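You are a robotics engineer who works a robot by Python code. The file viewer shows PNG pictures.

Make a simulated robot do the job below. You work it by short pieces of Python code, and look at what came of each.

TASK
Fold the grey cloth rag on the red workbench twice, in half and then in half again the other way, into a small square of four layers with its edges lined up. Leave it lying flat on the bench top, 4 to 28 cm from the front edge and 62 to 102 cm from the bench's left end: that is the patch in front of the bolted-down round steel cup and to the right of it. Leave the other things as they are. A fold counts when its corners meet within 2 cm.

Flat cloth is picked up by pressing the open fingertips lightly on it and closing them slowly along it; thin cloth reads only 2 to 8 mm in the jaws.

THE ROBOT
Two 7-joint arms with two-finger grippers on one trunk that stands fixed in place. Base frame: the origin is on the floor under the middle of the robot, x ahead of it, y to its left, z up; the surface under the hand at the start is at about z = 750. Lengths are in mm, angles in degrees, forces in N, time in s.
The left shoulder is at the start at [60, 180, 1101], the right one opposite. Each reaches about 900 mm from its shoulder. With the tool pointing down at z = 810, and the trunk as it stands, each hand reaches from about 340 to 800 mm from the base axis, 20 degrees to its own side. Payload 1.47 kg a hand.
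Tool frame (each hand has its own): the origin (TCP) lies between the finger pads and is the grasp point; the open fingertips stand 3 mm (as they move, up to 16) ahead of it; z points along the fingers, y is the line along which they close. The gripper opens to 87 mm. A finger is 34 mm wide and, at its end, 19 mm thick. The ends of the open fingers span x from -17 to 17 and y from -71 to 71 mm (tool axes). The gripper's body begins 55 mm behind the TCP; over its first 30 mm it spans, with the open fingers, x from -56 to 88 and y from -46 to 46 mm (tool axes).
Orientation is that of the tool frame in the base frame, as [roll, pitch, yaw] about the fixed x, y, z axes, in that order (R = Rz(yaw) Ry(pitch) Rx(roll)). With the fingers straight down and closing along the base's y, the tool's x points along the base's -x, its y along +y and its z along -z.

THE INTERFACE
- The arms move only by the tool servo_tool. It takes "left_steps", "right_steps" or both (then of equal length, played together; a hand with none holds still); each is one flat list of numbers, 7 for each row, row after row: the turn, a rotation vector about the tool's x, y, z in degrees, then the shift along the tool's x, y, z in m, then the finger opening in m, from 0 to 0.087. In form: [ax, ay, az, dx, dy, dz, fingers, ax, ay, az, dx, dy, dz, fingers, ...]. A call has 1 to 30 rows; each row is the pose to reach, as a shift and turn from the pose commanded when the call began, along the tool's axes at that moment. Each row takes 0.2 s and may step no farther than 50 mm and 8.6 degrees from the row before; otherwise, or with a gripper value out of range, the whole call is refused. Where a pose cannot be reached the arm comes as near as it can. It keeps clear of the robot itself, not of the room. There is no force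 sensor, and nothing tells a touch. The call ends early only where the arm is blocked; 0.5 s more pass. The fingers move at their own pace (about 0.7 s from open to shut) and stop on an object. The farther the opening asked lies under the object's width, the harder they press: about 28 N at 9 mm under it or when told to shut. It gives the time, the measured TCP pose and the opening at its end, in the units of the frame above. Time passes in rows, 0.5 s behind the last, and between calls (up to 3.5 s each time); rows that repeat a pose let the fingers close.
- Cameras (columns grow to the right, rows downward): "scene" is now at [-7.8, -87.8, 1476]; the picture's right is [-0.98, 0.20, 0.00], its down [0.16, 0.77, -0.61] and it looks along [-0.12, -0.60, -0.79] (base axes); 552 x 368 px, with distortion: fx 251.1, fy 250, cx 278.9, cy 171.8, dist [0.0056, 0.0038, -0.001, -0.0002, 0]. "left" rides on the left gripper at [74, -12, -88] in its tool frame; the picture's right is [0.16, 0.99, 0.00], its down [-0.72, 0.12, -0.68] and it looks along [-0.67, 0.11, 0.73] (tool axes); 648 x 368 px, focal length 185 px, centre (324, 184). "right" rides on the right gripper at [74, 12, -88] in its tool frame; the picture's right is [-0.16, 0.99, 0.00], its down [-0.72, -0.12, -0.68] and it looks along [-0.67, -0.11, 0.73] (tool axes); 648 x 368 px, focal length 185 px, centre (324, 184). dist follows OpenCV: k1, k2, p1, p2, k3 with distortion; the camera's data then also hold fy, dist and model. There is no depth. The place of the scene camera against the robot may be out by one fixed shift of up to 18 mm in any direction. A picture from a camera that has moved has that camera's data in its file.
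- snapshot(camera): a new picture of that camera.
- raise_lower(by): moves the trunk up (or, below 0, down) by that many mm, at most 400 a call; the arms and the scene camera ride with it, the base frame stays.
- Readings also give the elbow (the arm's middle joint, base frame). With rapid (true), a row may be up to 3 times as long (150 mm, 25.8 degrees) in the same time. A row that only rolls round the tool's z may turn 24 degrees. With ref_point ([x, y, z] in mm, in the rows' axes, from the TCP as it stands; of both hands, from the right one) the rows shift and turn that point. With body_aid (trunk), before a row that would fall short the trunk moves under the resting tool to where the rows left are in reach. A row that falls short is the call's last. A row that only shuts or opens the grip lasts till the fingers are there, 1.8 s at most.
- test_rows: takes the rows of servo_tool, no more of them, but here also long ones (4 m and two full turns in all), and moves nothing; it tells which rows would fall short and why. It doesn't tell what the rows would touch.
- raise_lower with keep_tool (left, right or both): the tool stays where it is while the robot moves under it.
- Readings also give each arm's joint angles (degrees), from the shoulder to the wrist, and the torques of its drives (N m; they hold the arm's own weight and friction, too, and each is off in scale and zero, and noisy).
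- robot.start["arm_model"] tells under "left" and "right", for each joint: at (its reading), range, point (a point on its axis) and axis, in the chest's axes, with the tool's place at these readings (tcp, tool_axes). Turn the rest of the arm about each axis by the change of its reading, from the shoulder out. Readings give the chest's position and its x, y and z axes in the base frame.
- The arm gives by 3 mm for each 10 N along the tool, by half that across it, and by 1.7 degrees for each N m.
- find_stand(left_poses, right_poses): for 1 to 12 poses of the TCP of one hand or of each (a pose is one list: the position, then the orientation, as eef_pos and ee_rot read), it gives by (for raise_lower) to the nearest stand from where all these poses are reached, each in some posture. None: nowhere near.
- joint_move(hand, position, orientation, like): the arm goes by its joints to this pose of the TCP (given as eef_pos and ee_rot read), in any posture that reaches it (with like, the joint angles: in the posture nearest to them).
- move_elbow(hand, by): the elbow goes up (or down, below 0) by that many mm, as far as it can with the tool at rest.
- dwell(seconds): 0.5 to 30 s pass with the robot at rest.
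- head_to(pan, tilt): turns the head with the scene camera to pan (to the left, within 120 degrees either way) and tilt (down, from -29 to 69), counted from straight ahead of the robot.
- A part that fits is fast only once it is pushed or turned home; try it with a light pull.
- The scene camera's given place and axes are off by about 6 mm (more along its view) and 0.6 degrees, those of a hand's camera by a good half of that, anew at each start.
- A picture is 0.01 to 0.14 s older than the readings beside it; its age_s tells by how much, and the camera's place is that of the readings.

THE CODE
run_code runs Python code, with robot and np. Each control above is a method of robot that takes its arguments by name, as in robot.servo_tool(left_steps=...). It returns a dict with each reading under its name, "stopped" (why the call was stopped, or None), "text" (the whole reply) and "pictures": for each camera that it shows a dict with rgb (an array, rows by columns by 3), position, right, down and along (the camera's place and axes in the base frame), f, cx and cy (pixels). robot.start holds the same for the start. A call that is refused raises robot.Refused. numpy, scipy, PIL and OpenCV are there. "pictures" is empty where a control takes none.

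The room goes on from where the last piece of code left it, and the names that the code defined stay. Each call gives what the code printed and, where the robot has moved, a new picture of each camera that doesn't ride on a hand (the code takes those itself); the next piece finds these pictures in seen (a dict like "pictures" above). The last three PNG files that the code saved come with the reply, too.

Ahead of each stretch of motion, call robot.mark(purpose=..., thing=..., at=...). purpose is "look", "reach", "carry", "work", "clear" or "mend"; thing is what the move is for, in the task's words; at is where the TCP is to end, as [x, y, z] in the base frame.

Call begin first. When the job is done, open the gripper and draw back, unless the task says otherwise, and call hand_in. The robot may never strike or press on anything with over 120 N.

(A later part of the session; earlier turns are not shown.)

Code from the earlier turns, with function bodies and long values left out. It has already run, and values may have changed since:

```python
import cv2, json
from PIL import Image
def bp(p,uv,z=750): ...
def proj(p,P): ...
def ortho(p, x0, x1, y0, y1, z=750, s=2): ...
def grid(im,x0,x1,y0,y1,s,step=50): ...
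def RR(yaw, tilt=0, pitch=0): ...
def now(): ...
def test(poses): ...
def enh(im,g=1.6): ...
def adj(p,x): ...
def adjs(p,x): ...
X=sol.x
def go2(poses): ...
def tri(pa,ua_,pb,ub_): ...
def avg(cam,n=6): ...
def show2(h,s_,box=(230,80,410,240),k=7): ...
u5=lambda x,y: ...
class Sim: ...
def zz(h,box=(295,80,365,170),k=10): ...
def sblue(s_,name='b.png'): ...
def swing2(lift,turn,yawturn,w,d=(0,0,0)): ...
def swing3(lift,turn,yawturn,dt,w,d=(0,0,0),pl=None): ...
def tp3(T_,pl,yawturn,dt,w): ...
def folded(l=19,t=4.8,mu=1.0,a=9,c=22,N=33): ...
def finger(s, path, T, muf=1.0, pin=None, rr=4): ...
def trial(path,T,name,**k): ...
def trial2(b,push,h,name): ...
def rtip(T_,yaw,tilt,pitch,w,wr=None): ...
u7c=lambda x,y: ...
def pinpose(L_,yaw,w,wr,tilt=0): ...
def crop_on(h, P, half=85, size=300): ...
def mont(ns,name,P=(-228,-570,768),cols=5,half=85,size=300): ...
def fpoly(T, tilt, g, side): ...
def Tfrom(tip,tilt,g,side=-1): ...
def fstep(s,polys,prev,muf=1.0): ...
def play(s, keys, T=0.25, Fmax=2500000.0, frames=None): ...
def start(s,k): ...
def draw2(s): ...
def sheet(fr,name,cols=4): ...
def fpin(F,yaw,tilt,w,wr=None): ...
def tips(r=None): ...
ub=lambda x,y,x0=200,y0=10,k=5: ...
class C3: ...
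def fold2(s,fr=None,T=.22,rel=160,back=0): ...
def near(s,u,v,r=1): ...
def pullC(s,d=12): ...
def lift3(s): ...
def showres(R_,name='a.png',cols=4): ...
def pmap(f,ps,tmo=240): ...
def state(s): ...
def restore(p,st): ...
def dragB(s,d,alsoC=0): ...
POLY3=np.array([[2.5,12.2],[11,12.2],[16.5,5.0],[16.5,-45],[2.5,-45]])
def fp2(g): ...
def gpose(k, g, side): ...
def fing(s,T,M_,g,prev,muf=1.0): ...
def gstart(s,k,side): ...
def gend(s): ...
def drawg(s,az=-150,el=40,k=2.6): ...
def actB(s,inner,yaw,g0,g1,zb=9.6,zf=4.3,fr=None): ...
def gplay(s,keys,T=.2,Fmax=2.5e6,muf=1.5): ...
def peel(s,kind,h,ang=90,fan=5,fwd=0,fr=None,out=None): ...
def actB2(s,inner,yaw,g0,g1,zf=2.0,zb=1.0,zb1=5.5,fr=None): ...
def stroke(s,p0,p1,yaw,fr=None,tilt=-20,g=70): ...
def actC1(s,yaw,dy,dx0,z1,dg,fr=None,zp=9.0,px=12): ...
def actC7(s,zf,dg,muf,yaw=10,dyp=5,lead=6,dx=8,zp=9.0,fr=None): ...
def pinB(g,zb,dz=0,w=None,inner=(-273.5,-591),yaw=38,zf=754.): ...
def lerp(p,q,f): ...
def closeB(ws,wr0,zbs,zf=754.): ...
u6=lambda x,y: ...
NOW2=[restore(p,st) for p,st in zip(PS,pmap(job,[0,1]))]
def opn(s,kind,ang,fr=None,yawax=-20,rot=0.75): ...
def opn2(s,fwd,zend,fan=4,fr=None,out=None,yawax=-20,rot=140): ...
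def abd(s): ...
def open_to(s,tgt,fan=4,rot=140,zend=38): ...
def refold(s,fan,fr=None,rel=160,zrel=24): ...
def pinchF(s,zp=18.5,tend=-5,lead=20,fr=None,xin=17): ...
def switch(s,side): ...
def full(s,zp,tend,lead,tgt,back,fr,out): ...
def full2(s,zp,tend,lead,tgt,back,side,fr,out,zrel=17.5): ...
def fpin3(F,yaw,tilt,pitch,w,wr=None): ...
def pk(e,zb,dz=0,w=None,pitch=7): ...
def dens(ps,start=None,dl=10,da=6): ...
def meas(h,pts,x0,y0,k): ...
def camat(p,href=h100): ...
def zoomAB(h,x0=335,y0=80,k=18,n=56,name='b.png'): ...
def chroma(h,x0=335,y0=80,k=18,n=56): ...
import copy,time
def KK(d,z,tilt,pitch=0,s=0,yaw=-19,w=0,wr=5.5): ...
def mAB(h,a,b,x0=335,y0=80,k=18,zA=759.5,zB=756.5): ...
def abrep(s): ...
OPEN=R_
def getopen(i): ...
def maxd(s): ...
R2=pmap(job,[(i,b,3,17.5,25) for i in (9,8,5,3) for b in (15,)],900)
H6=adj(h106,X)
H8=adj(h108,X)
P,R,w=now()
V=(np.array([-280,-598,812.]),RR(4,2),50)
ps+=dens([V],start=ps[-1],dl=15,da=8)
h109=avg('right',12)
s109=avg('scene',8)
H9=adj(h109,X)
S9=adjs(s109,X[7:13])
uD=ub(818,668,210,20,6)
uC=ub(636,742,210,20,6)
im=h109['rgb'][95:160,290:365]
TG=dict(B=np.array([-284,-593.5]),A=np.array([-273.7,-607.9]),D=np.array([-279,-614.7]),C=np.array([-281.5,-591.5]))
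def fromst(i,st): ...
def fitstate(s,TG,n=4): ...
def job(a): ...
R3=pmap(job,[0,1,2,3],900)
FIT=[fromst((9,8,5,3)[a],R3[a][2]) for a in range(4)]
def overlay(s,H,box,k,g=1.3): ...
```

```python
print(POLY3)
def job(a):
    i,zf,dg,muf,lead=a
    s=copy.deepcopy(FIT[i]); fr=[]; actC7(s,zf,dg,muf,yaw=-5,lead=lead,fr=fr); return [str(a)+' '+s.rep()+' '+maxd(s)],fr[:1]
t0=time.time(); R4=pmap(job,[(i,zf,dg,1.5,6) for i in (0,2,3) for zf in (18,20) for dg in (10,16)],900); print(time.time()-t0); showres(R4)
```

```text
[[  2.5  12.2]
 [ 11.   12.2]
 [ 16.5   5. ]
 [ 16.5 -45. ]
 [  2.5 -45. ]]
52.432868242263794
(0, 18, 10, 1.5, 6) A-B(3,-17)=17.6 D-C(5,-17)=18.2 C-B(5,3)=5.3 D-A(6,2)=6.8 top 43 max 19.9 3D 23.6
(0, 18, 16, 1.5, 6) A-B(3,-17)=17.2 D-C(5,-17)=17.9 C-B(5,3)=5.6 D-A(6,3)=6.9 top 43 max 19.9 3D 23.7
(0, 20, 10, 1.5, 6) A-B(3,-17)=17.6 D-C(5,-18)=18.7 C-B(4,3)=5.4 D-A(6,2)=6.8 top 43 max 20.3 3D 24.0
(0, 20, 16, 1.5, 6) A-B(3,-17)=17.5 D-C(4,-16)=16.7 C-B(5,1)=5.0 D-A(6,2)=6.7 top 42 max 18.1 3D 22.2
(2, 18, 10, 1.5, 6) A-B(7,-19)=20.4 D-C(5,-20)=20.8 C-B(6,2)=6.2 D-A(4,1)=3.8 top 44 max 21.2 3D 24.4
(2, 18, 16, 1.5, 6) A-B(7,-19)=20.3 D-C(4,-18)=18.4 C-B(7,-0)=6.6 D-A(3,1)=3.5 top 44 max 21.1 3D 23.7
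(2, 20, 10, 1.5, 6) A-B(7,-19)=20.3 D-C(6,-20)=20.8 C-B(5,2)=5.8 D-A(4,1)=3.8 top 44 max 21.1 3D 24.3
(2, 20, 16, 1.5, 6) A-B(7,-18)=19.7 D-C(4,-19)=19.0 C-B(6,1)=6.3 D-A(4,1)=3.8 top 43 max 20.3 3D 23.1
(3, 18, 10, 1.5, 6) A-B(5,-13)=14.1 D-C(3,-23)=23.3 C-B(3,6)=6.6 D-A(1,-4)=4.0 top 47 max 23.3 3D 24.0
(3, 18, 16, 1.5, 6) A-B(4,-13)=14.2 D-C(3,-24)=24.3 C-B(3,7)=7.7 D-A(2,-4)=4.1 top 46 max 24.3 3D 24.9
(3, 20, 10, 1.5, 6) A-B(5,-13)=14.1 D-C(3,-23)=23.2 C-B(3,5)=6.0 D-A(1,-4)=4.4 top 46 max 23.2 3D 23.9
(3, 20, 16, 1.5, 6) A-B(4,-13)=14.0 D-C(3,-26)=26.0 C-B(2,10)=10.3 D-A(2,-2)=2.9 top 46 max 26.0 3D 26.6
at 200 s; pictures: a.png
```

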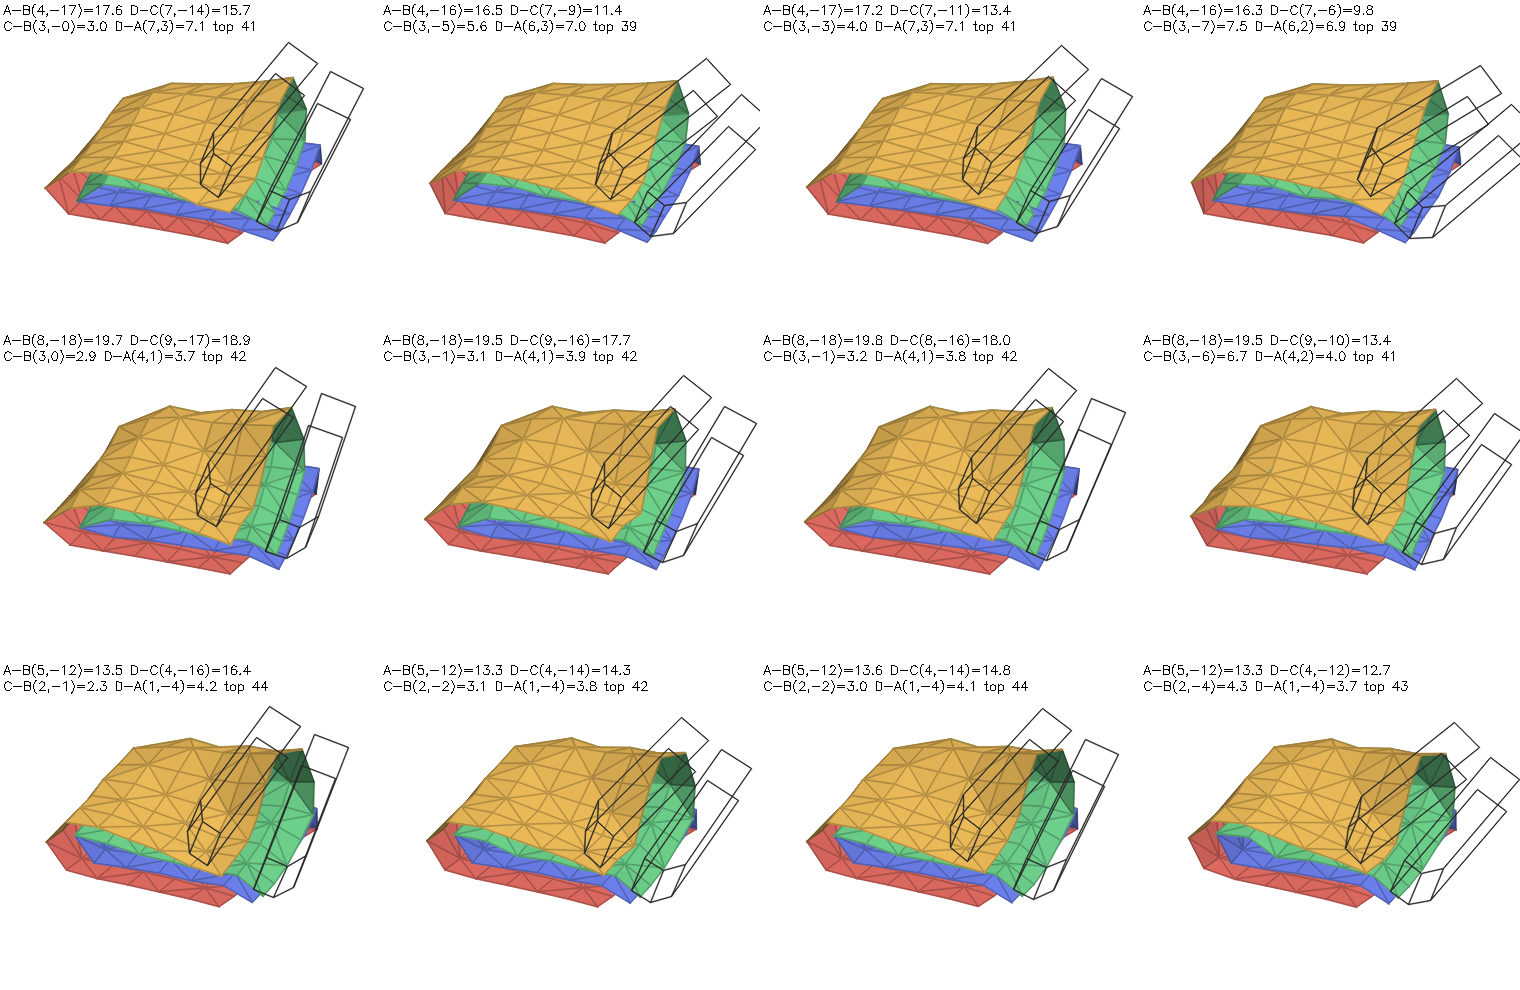

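```python
ims=[]
for z in (751.5,810):
    o=ortho(S9,-640,-160,-840,-400,z,1.6); ims.append(grid(enh(o,1.3),-640,-160,-840,-400,1.6,50))
Image.fromarray(np.hstack(ims)).save('a.png')
Vr=(np.array([-284,-583,808.]),RR(165,0,-27),62)
def turnpath(a,b,yaw0,yaw1,n):
    # a,b=(P,(tilt,pitch),w)
    out=[]
    for i in range(1,n+1):
        f=i/n; out.append((a[0]+(b[0]-a[0])*f,RR(yaw0+(yaw1-yaw0)*f,*(np.array(a[1])+(np.array(b[1])-np.array(a[1]))*f)),a[2]+(b[2]-a[2])*f))
    return out
ps=turnpath((np.array([-280,-598,812.]),(2,0),50),(np.array([-284,-585,822.]),(0,0),62),4,165,20)
ps+=dens([Vr],start=ps[-1],dl=15,da=7)
print(len(ps)); test(ps)
print(robot.find_stand(right_poses=[[*map(float,Vr[0]),*map(float,Vr[1].as_euler('xyz',degrees=True))]])['text'])
```

```text
24
every row is in reach
by: -100.0
at 200 s; pictures: scene, a.png
```

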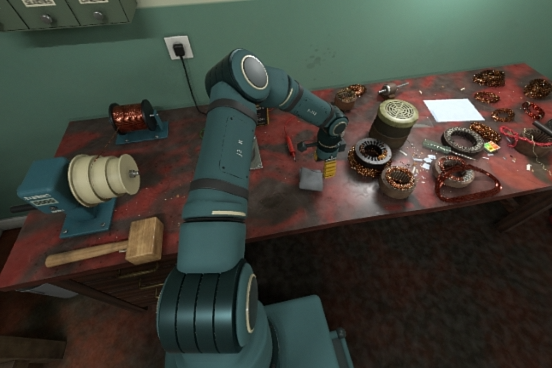

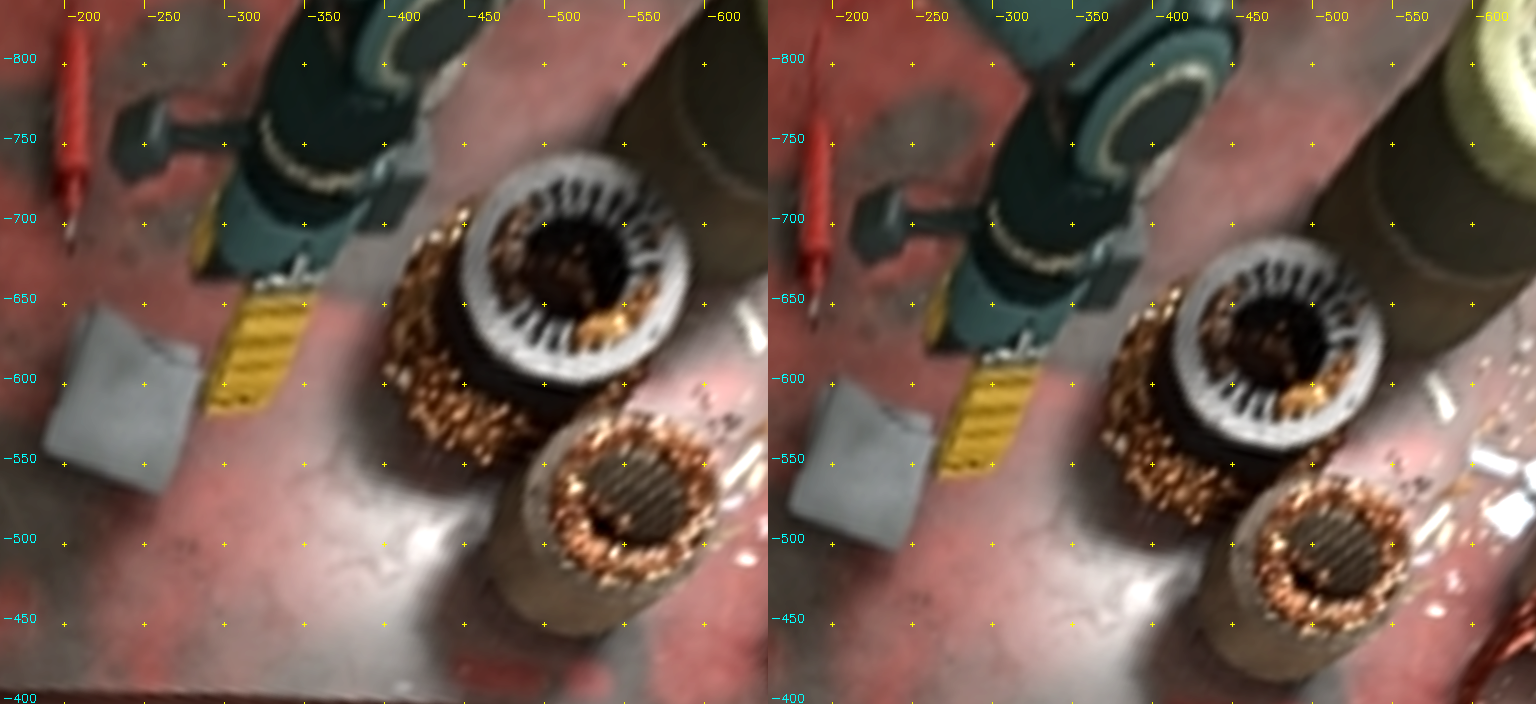

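```python
P0=np.array([-280,-598,812.]); P1=np.array([-283,-587,820.])
ps=[(P0+[0,1,5],RR(10,0,0),54)]
ps+=[(P0+[0,1,5]+(P1-P0-[0,1,5])*(i+1)/7,RR(10+(165-10)*(i+1)/7,0,0),62) for i in range(7)]
ps+=dens([Vr],start=ps[-1],dl=15,da=7)
try:
    t=test(ps)
    if 'every row' in t['text']:
        robot.mark(purpose='look',thing='grey cloth rag',at=[-284,-583,808])
        r=go2(ps); tips()
        h110=avg('right',12); s110=avg('scene',8)
        Image.fromarray(cv2.resize(enh(h110['rgb'],1.2),None,fx=2,fy=2,interpolation=cv2.INTER_CUBIC)).save('a.png')
        Image.fromarray(cv2.resize(enh(h110['rgb'][70:210,230:430],1.4),None,fx=7,fy=7,interpolation=cv2.INTER_CUBIC)).save('b.png')
except robot.Refused as e: print('refused',e)
```

```text
every row is in reach
stopped None t 202.6 cmd [-284. -583.  808.] got [-284.8, -582.1, 809.3] [-179.8, 26.9, 165.1] w 63.6
  q [127.3, 51.0, -16.1, 80.0, 55.5, 67.4, -158.6] tau [6.49, -23.46, -2.35, -5.07, -0.19, 0.5, 0.17] elbow [-133.8, -470.9, 1209.2] chest [29.9, 0.1, 1099.9]
front tip [-289.9 -620.3  799.7] back tip [-270.2 -546.5  799.4]
at 203 s; pictures: scene, a.png, b.png
```

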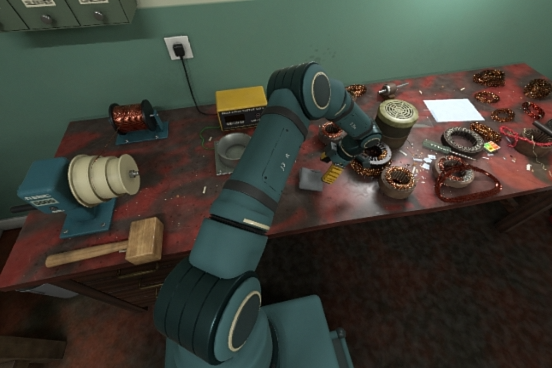

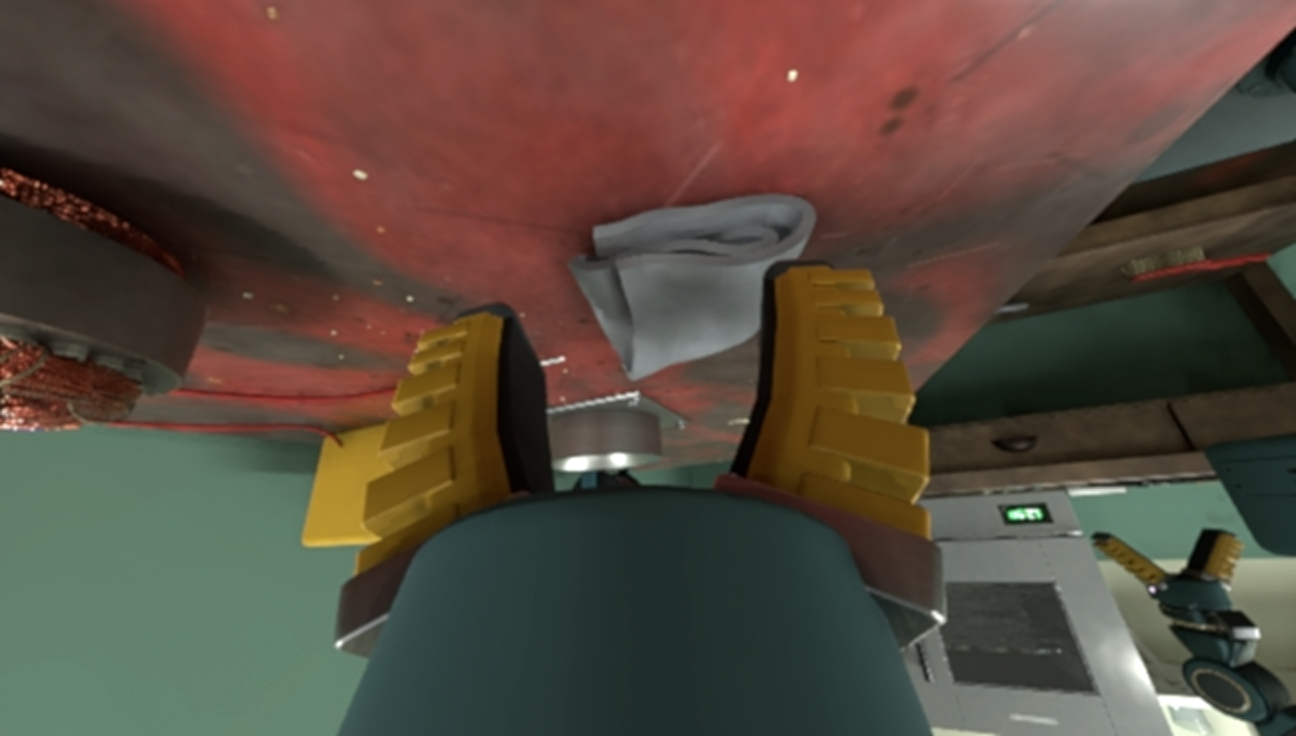

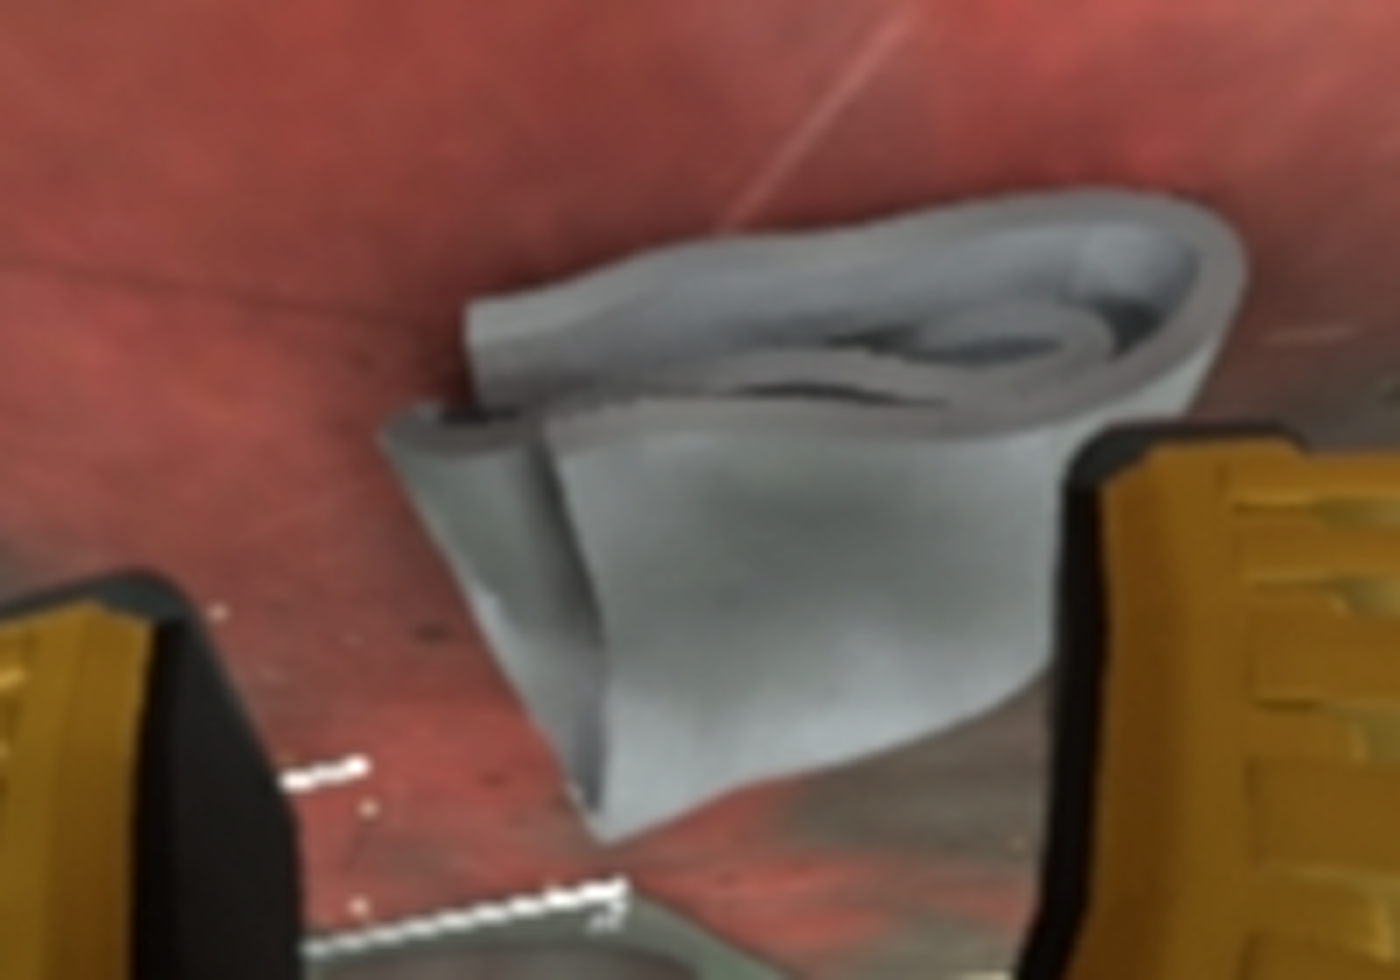

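```python
h110=avg('right',30); H10=adj(h110,X); print(np.round(H10['position'],1))
def gam(im,g=0.75,a=1.35): return (255*np.clip(a*(im/255.)**g,0,1)).astype(np.uint8)
def flipshow(h,box,k,name,lo=20,hi=170):
    x0,y0,x1,y1=box; im=np.clip((h['rgb'][y0:y1,x0:x1].astype(float)-lo)/(hi-lo),0,1)*255
    Image.fromarray(cv2.resize(im[::-1,::-1].astype(np.uint8),None,fx=k,fy=k,interpolation=cv2.INTER_LANCZOS4)).save(name)
def uf(x,y,box,k): return (box[2]-(x+.5)/k-.5,box[3]-(y+.5)/k-.5)
def pf(H,P,box,k):
    uv=proj(H,np.atleast_2d(np.array(P,float))); return np.c_[(box[2]-.5-uv[:,0])*k-.5,(box[3]-.5-uv[:,1])*k-.5]
flipshow(h110,(275,88,415,160),11,'a.png',0,150)
flipshow(h110,(275,100,335,150),24,'b.png',0,140)
print(pf(H10,[[-273.7,-607.9,760.5],[-273.7,-607.9,755.3],[-284,-593.5,756.8],[-284,-593.5,751.5],[-279,-614.7,766],[-281.5,-591.5,777]],(275,100,335,150),24).round())
```

```text
[-380.1 -543.3  855.4]
[[1024.  529.]
 [1026.  657.]
 [ 799.  960.]
 [ 804. 1097.]
 [1290.  416.]
 [ 676.  376.]]
at 203 s; pictures: a.png, b.png
```

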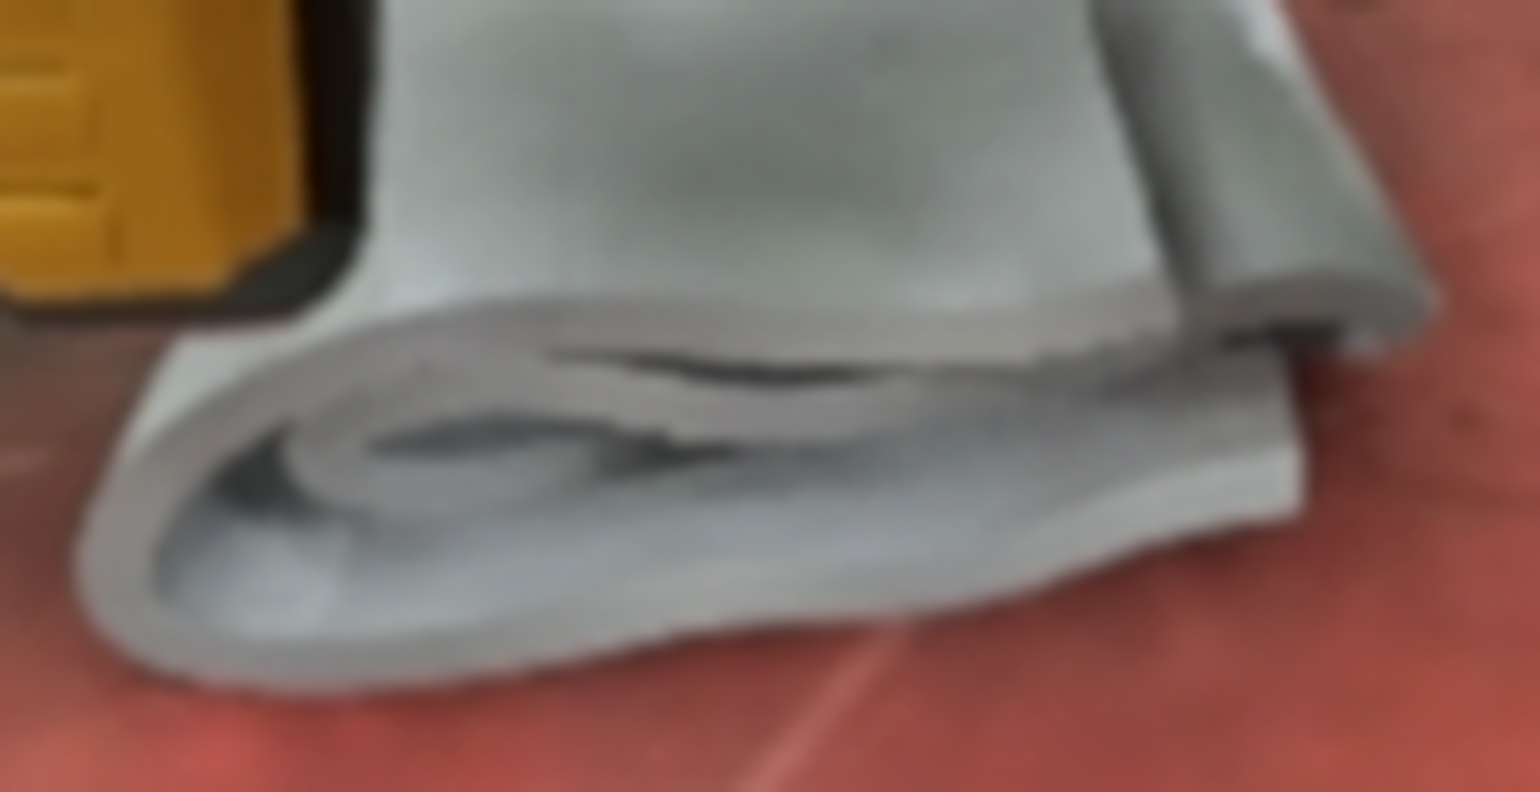

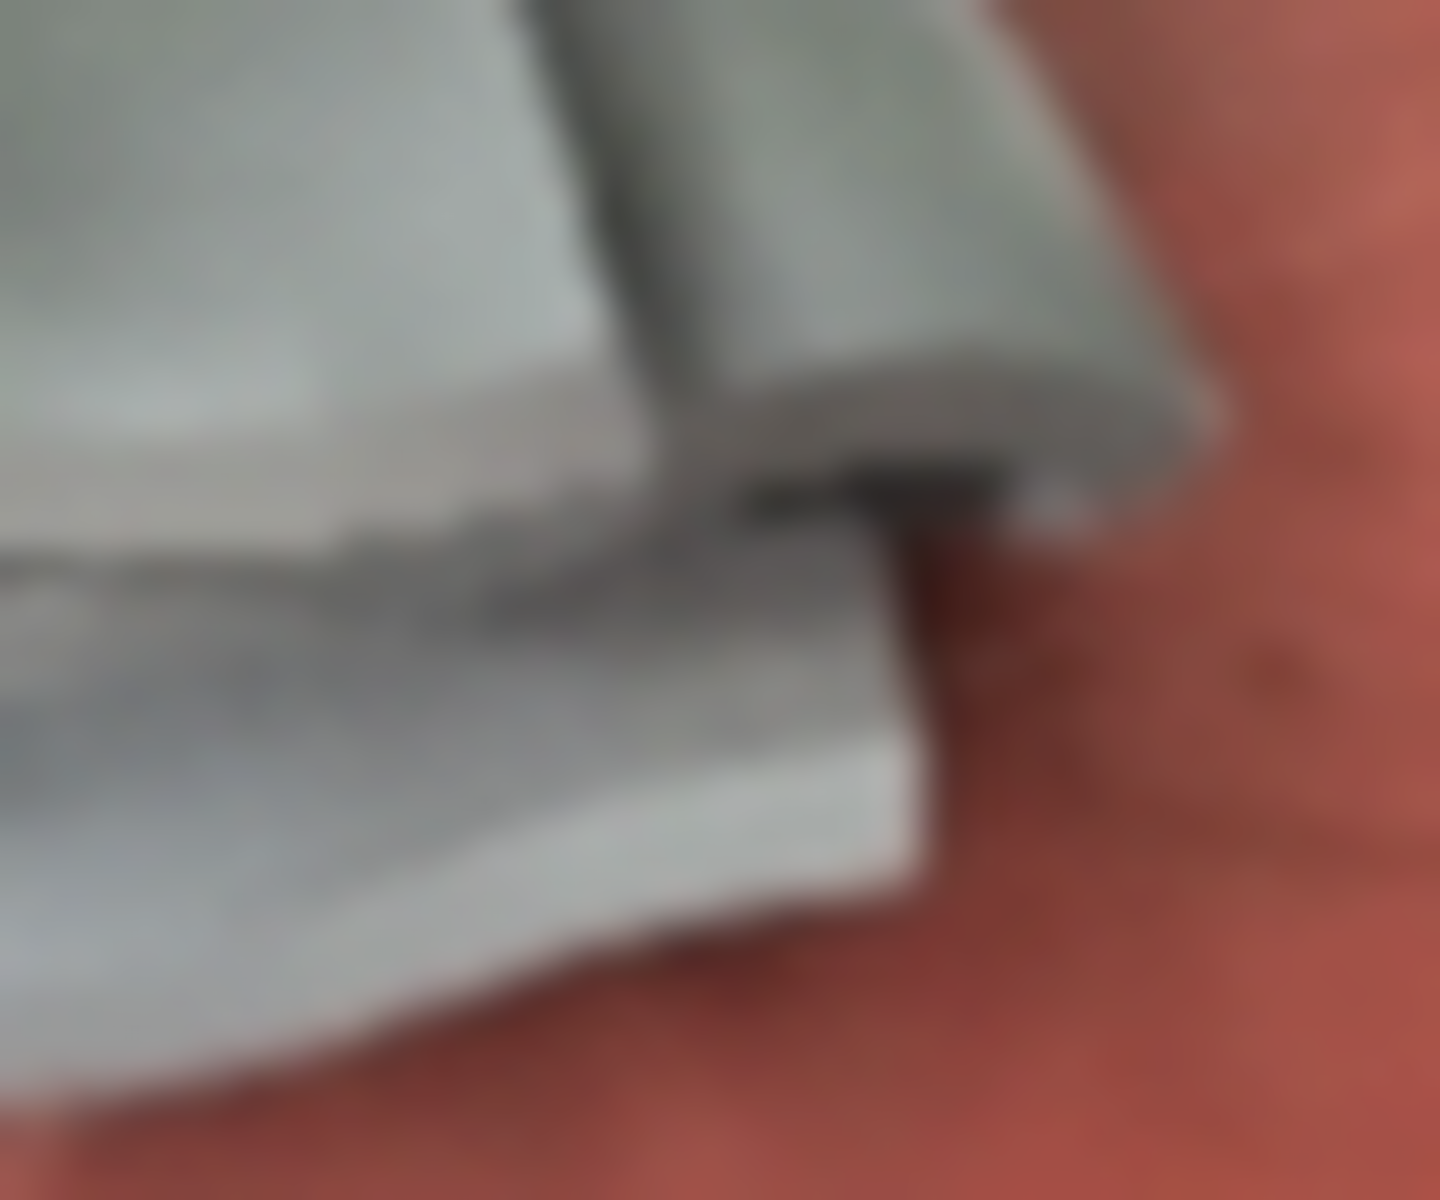

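```python
ims=[]
for H in (H9,H10,H8,H6):
    o=ortho(H,-400,-180,-720,-480,751.5,3.2); ims.append(grid(enh(o,1.4),-400,-180,-720,-480,3.2,20))
Image.fromarray(np.vstack([np.hstack(ims[:2]),np.hstack(ims[2:])])).save('a.png')
bx=(275,100,335,150)
print('C',tri(H9,uC,H10,uf(615,350,bx,24)),'D',tri(H9,uD,H10,uf(1235,415,bx,24)))
for z in (751.5,754,757): print('B bottom',bp(H10,[uf(925,890,bx,24)],z).round(1),'top',bp(H10,[uf(925,730,bx,24)],z+5).round(1))
b2=(275,88,415,160)
print(bp(H10,[uf(x,y,b2,11) for x,y in ((200,685),(330,697),(500,678),(700,637),(900,618),(1000,600),(1150,550),(1300,520))],751.5).round(1))
```

```text
C (array([-280.76, -590.84,  777.82]), np.float64(1.658788674876487)) D (array([-278.41, -613.91,  766.21]), np.float64(1.6325370508104762))
B bottom [[-278.  -601.4  751.5]] top [[-276.5 -602.3  756.5]]
B bottom [[-280.4 -600.   754. ]] top [[-279.2 -600.8  759. ]]
B bottom [[-283.4 -598.3  757. ]] top [[-282.3 -599.   762. ]]
[[-257.8 -527.4  751.5]
 [-263.  -535.4  751.5]
 [-266.5 -546.2  751.5]
 [-269.2 -559.3  751.5]
 [-273.8 -572.2  751.5]
 [-275.4 -578.9  751.5]
 [-275.8 -590.2  751.5]
 [-278.  -601.   751.5]]
at 203 s; pictures: a.png
```

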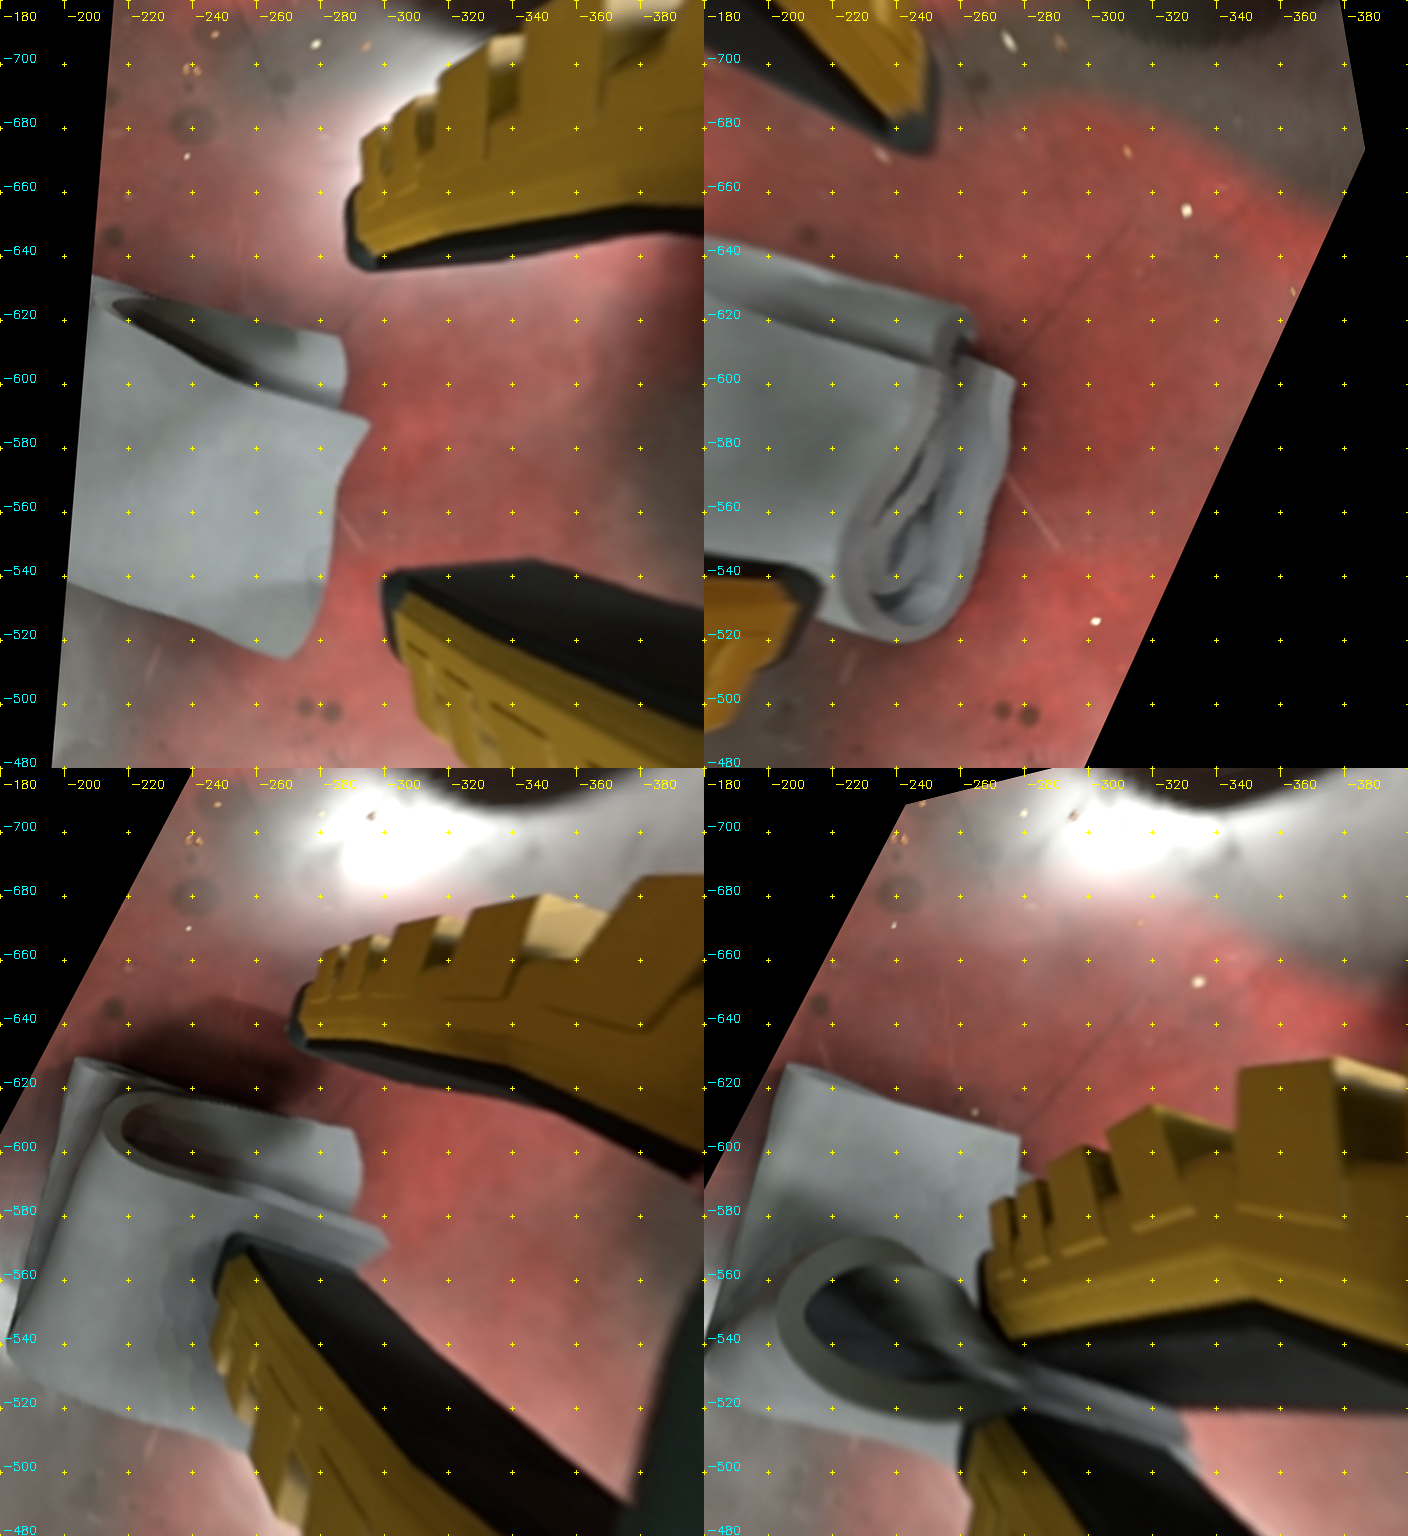

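```python
H10c=dict(H10); H10c['position']=np.array(H10['position'])+[-1.5,-1.2,0.0]
def overf(s,H,box,k,lo=0,hi=150,off=(0,0,0)):
    x0,y0,x1,y1=box; im=np.clip((H['rgb'][y0:y1,x0:x1].astype(float)-lo)/(hi-lo),0,1)*255
    im=cv2.resize(im[::-1,::-1].astype(np.uint8),None,fx=k,fy=k,interpolation=cv2.INTER_LANCZOS4).copy(); I=s.I
    for line,col in ((I[0,:],(255,0,0)),(I[-1,:],(0,0,255)),(I[:,0],(255,0,255)),(I[:,-1],(255,255,0))):
        uv=pf(H,s.x[line]+[0,0,751.5]+np.array(off),box,k); cv2.polylines(im,[uv.astype(np.int32)],False,col,1,cv2.LINE_AA)
        for u in uv: cv2.circle(im,(int(u[0]),int(u[1])),3,col,-1)
    return im
Image.fromarray(np.vstack([overf(FIT[a],H10c,(275,88,415,150),10) for a in (0,2)])).save('a.png')
print('C',tri(H9,uC,H10c,uf(615,350,bx,24)),'D',tri(H9,uD,H10c,uf(1235,415,bx,24)))
for z in (755,758,761): print('blob',bp(H10c,[uf(1090,510,bx,24)],z).round(1))
for z in (751.5,754,757): print('B bottom',bp(H10c,[uf(925,890,bx,24)],z).round(1),'top',bp(H10c,[uf(925,730,bx,24)],z+5).round(1), 'in h9', ((proj(H9,bp(H10c,[uf(925,730,bx,24)],z+5))-[210,20]+.5)*6).round(), 'in h8',((proj(H8,bp(H10c,[uf(925,730,bx,24)],z+5))-[200,0]+.5)*5).round())
```

```text
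C (array([-281.41, -591.54,  777.31]), np.float64(0.007267354341109378)) D (array([-279.15, -614.68,  765.61]), np.float64(0.005976955361481412))
blob [[-269.2 -615.4  755. ]]
blob [[-272.6 -613.3  758. ]]
blob [[-275.9 -611.2  761. ]]
B bottom [[-279.5 -602.6  751.5]] top [[-278.  -603.5  756.5]] in h9 [[731. 634.]] in h8 [[623. 820.]]
B bottom [[-281.9 -601.2  754. ]] top [[-280.7 -602.   759. ]] in h9 [[721. 661.]] in h8 [[621. 846.]]
B bottom [[-284.9 -599.5  757. ]] top [[-283.8 -600.2  762. ]] in h9 [[709. 694.]] in h8 [[619. 877.]]
at 203 s; pictures: a.png
```

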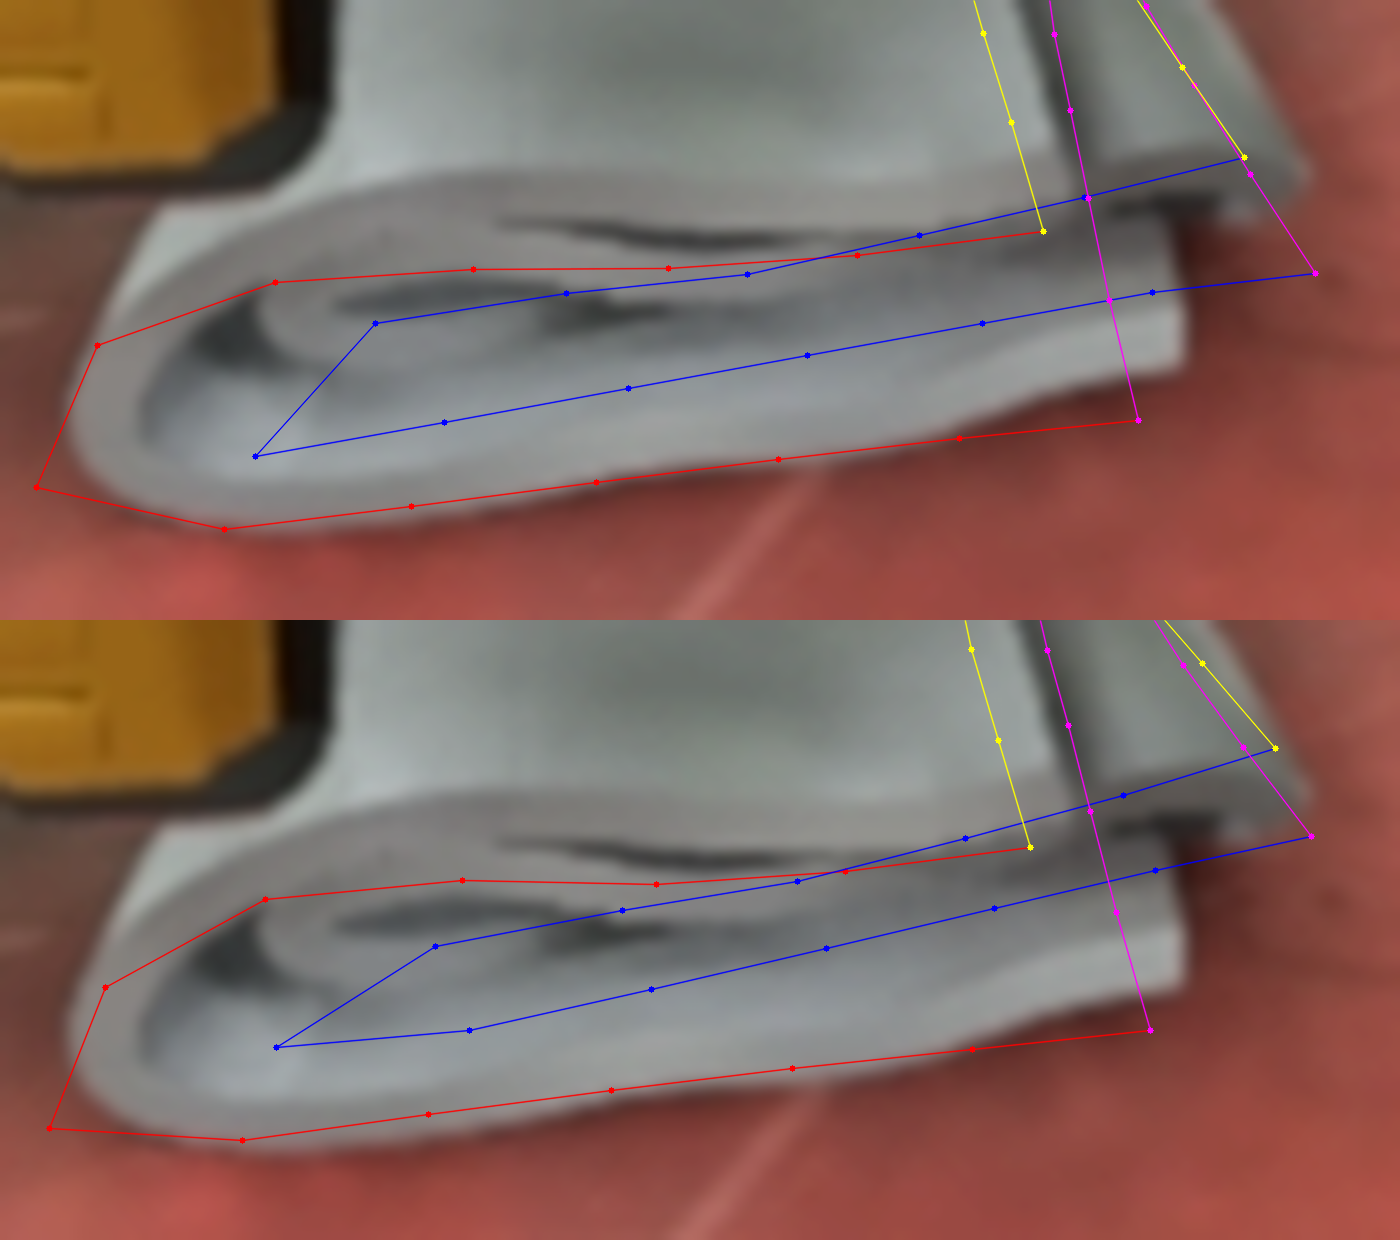

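```python
TG=dict(B=np.array([-281,-601.5]),A=np.array([-274,-613.8]),D=np.array([-278,-614.7]),C=np.array([-281.0,-591.5]))
def job(a):
    s=fromst((9,8,5,3)[a],R2[a][2]); fitstate(s,TG,5); o=[str(a)+'  '+s.rep()+str({k:v.round(1).tolist() for k,v in s.cor().items()})]; return o,[s.draw(),s.draw(-190,10)],state(s)
R3=pmap(job,[0,1,2,3],900); showres([(r[0],r[1]) for r in R3],'b.png')
FIT=[fromst((9,8,5,3)[a],R3[a][2]) for a in range(4)]
def actD(s,zf,dg,muf=1.5,yaw=-5,dyp=5,lead=6,dx=8,zp=9.0,fr=None,Tl=.5):
    c=s.cor(); ex=np.array([np.cos(np.radians(yaw)),np.sin(np.radians(yaw))]); b=np.array([ex[1],-ex[0]])
    p=c['D'][:2]+[dx,dyp]; g0=(p-c['C'][:2])@b+lead
    k=lambda g,dz=0,z=zf:(*p,zp+dz,yaw,np.degrees(np.arctan2(z-zp,g+5)),np.hypot(g+5,z-zp)-5)
    gstart(s,k(g0,20),1); gplay(s,[k(g0)],.2,muf=muf); gplay(s,[k(g0-dg/2),k(g0-dg)],.2,muf=muf); r1=s.rep().split()[1]
    if fr is not None: fr.append(drawg(s,-190,10))
    gplay(s,[k(g0-dg,6)],Tl,muf=muf); gplay(s,[k(g0-dg,22)],.2,muf=muf); gend(s); return r1
def job(a):
    i,zf,dg,lead,yaw=a
    s=copy.deepcopy(FIT[i]); fr=[]; r1=actD(s,zf,dg,yaw=yaw,lead=lead,fr=fr); return [str(a)+' held '+r1+' end '+s.rep()+' '+maxd(s)],fr[:1]
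t0=time.time(); R4=pmap(job,[(i,zf,dg,lead,-5) for i in (0,2,3) for zf,dg,lead in ((20,10,6),(20,16,6),(21.5,16,6),(20,16,12))],900); print(time.time()-t0); showres(R4)
```

```text
0  A-B(3,-15)=15.2 D-C(8,-23)=24.6 C-B(1,11)=11.0 D-A(5,3)=6.0 top 44{'B': [-282.2, -602.1, 2.8], 'A': [-279.1, -617.1, 7.5], 'D': [-273.7, -614.5, 14.0], 'C': [-281.5, -591.1, 19.1]}
1  A-B(3,-15)=15.2 D-C(8,-24)=24.9 C-B(1,11)=11.2 D-A(6,3)=6.5 top 44{'B': [-282.1, -602.2, 2.8], 'A': [-279.1, -617.1, 7.3], 'D': [-273.1, -614.6, 13.9], 'C': [-281.2, -591.0, 19.1]}
2  A-B(4,-14)=14.2 D-C(5,-23)=23.7 C-B(1,11)=11.1 D-A(2,2)=2.3 top 44{'B': [-281.4, -602.2, 2.8], 'A': [-277.3, -615.8, 8.3], 'D': [-275.6, -614.3, 14.0], 'C': [-280.7, -591.1, 19.4]}
3  A-B(4,-13)=13.4 D-C(4,-25)=25.5 C-B(-0,11)=10.6 D-A(-1,-2)=2.0 top 46{'B': [-280.8, -601.4, 2.8], 'A': [-276.5, -614.1, 8.2], 'D': [-277.0, -616.0, 13.8], 'C': [-281.2, -590.8, 19.2]}
57.47607088088989
(0, 20, 10, 6, -5) held D-C(8,-14)=16.4 end A-B(3,-15)=15.2 D-C(6,-18)=18.7 C-B(2,6)=5.9 D-A(5,3)=6.0 top 43 max 20.5 3D 23.6
(0, 20, 16, 6, -5) held D-C(9,-9)=12.3 end A-B(3,-15)=15.0 D-C(5,-17)=17.4 C-B(3,4)=4.9 D-A(5,2)=5.8 top 42 max 18.8 3D 22.2
(0, 21.5, 16, 6, -5) held D-C(9,-9)=12.3 end A-B(3,-15)=15.1 D-C(5,-17)=17.5 C-B(3,4)=4.9 D-A(5,2)=5.8 top 42 max 18.9 3D 22.4
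(0, 20, 16, 12, -5) held D-C(8,-10)=12.4 end A-B(3,-15)=15.1 D-C(5,-16)=16.6 C-B(3,3)=4.4 D-A(5,2)=5.8 top 42 max 18.1 3D 21.8
(2, 20, 10, 6, -5) held D-C(6,-14)=15.1 end A-B(4,-13)=14.0 D-C(4,-18)=18.2 C-B(2,6)=6.7 D-A(2,2)=2.7 top 44 max 19.8 3D 22.8
(2, 20, 16, 6, -5) held D-C(6,-8)=10.3 end A-B(4,-13)=14.0 D-C(3,-18)=18.5 C-B(3,7)=7.3 D-A(2,2)=2.9 top 43 max 20.2 3D 23.3
(2, 21.5, 16, 6, -5) held D-C(6,-9)=10.6 end A-B(4,-14)=14.0 D-C(3,-17)=17.0 C-B(3,5)=6.2 D-A(2,2)=3.2 top 44 max 19.0 3D 22.2
(2, 20, 16, 12, -5) held D-C(6,-9)=11.0 end A-B(4,-13)=14.0 D-C(3,-17)=16.8 C-B(3,5)=5.7 D-A(2,2)=2.7 top 44 max 18.4 3D 21.7
(3, 20, 10, 6, -5) held D-C(5,-16)=16.5 end A-B(4,-13)=13.5 D-C(4,-22)=22.7 C-B(-0,8)=7.6 D-A(-1,-2)=2.1 top 46 max 22.7 3D 23.7
(3, 20, 16, 6, -5) held D-C(5,-14)=15.3 end A-B(4,-13)=13.4 D-C(3,-24)=23.8 C-B(-0,9)=8.7 D-A(-0,-2)=2.0 top 46 max 23.8 3D 24.6
(3, 21.5, 16, 6, -5) held D-C(5,-14)=15.2 end A-B(4,-13)=13.3 D-C(3,-22)=22.7 C-B(0,8)=7.8 D-A(-0,-2)=1.8 top 46 max 22.7 3D 23.8
(3, 20, 16, 12, -5) held D-C(4,-12)=12.7 end A-B(4,-13)=13.6 D-C(4,-26)=25.8 C-B(0,10)=10.4 D-A(1,-2)=2.2 top 46 max 25.8 3D 26.5
at 203 s; pictures: b.png, a.png
```

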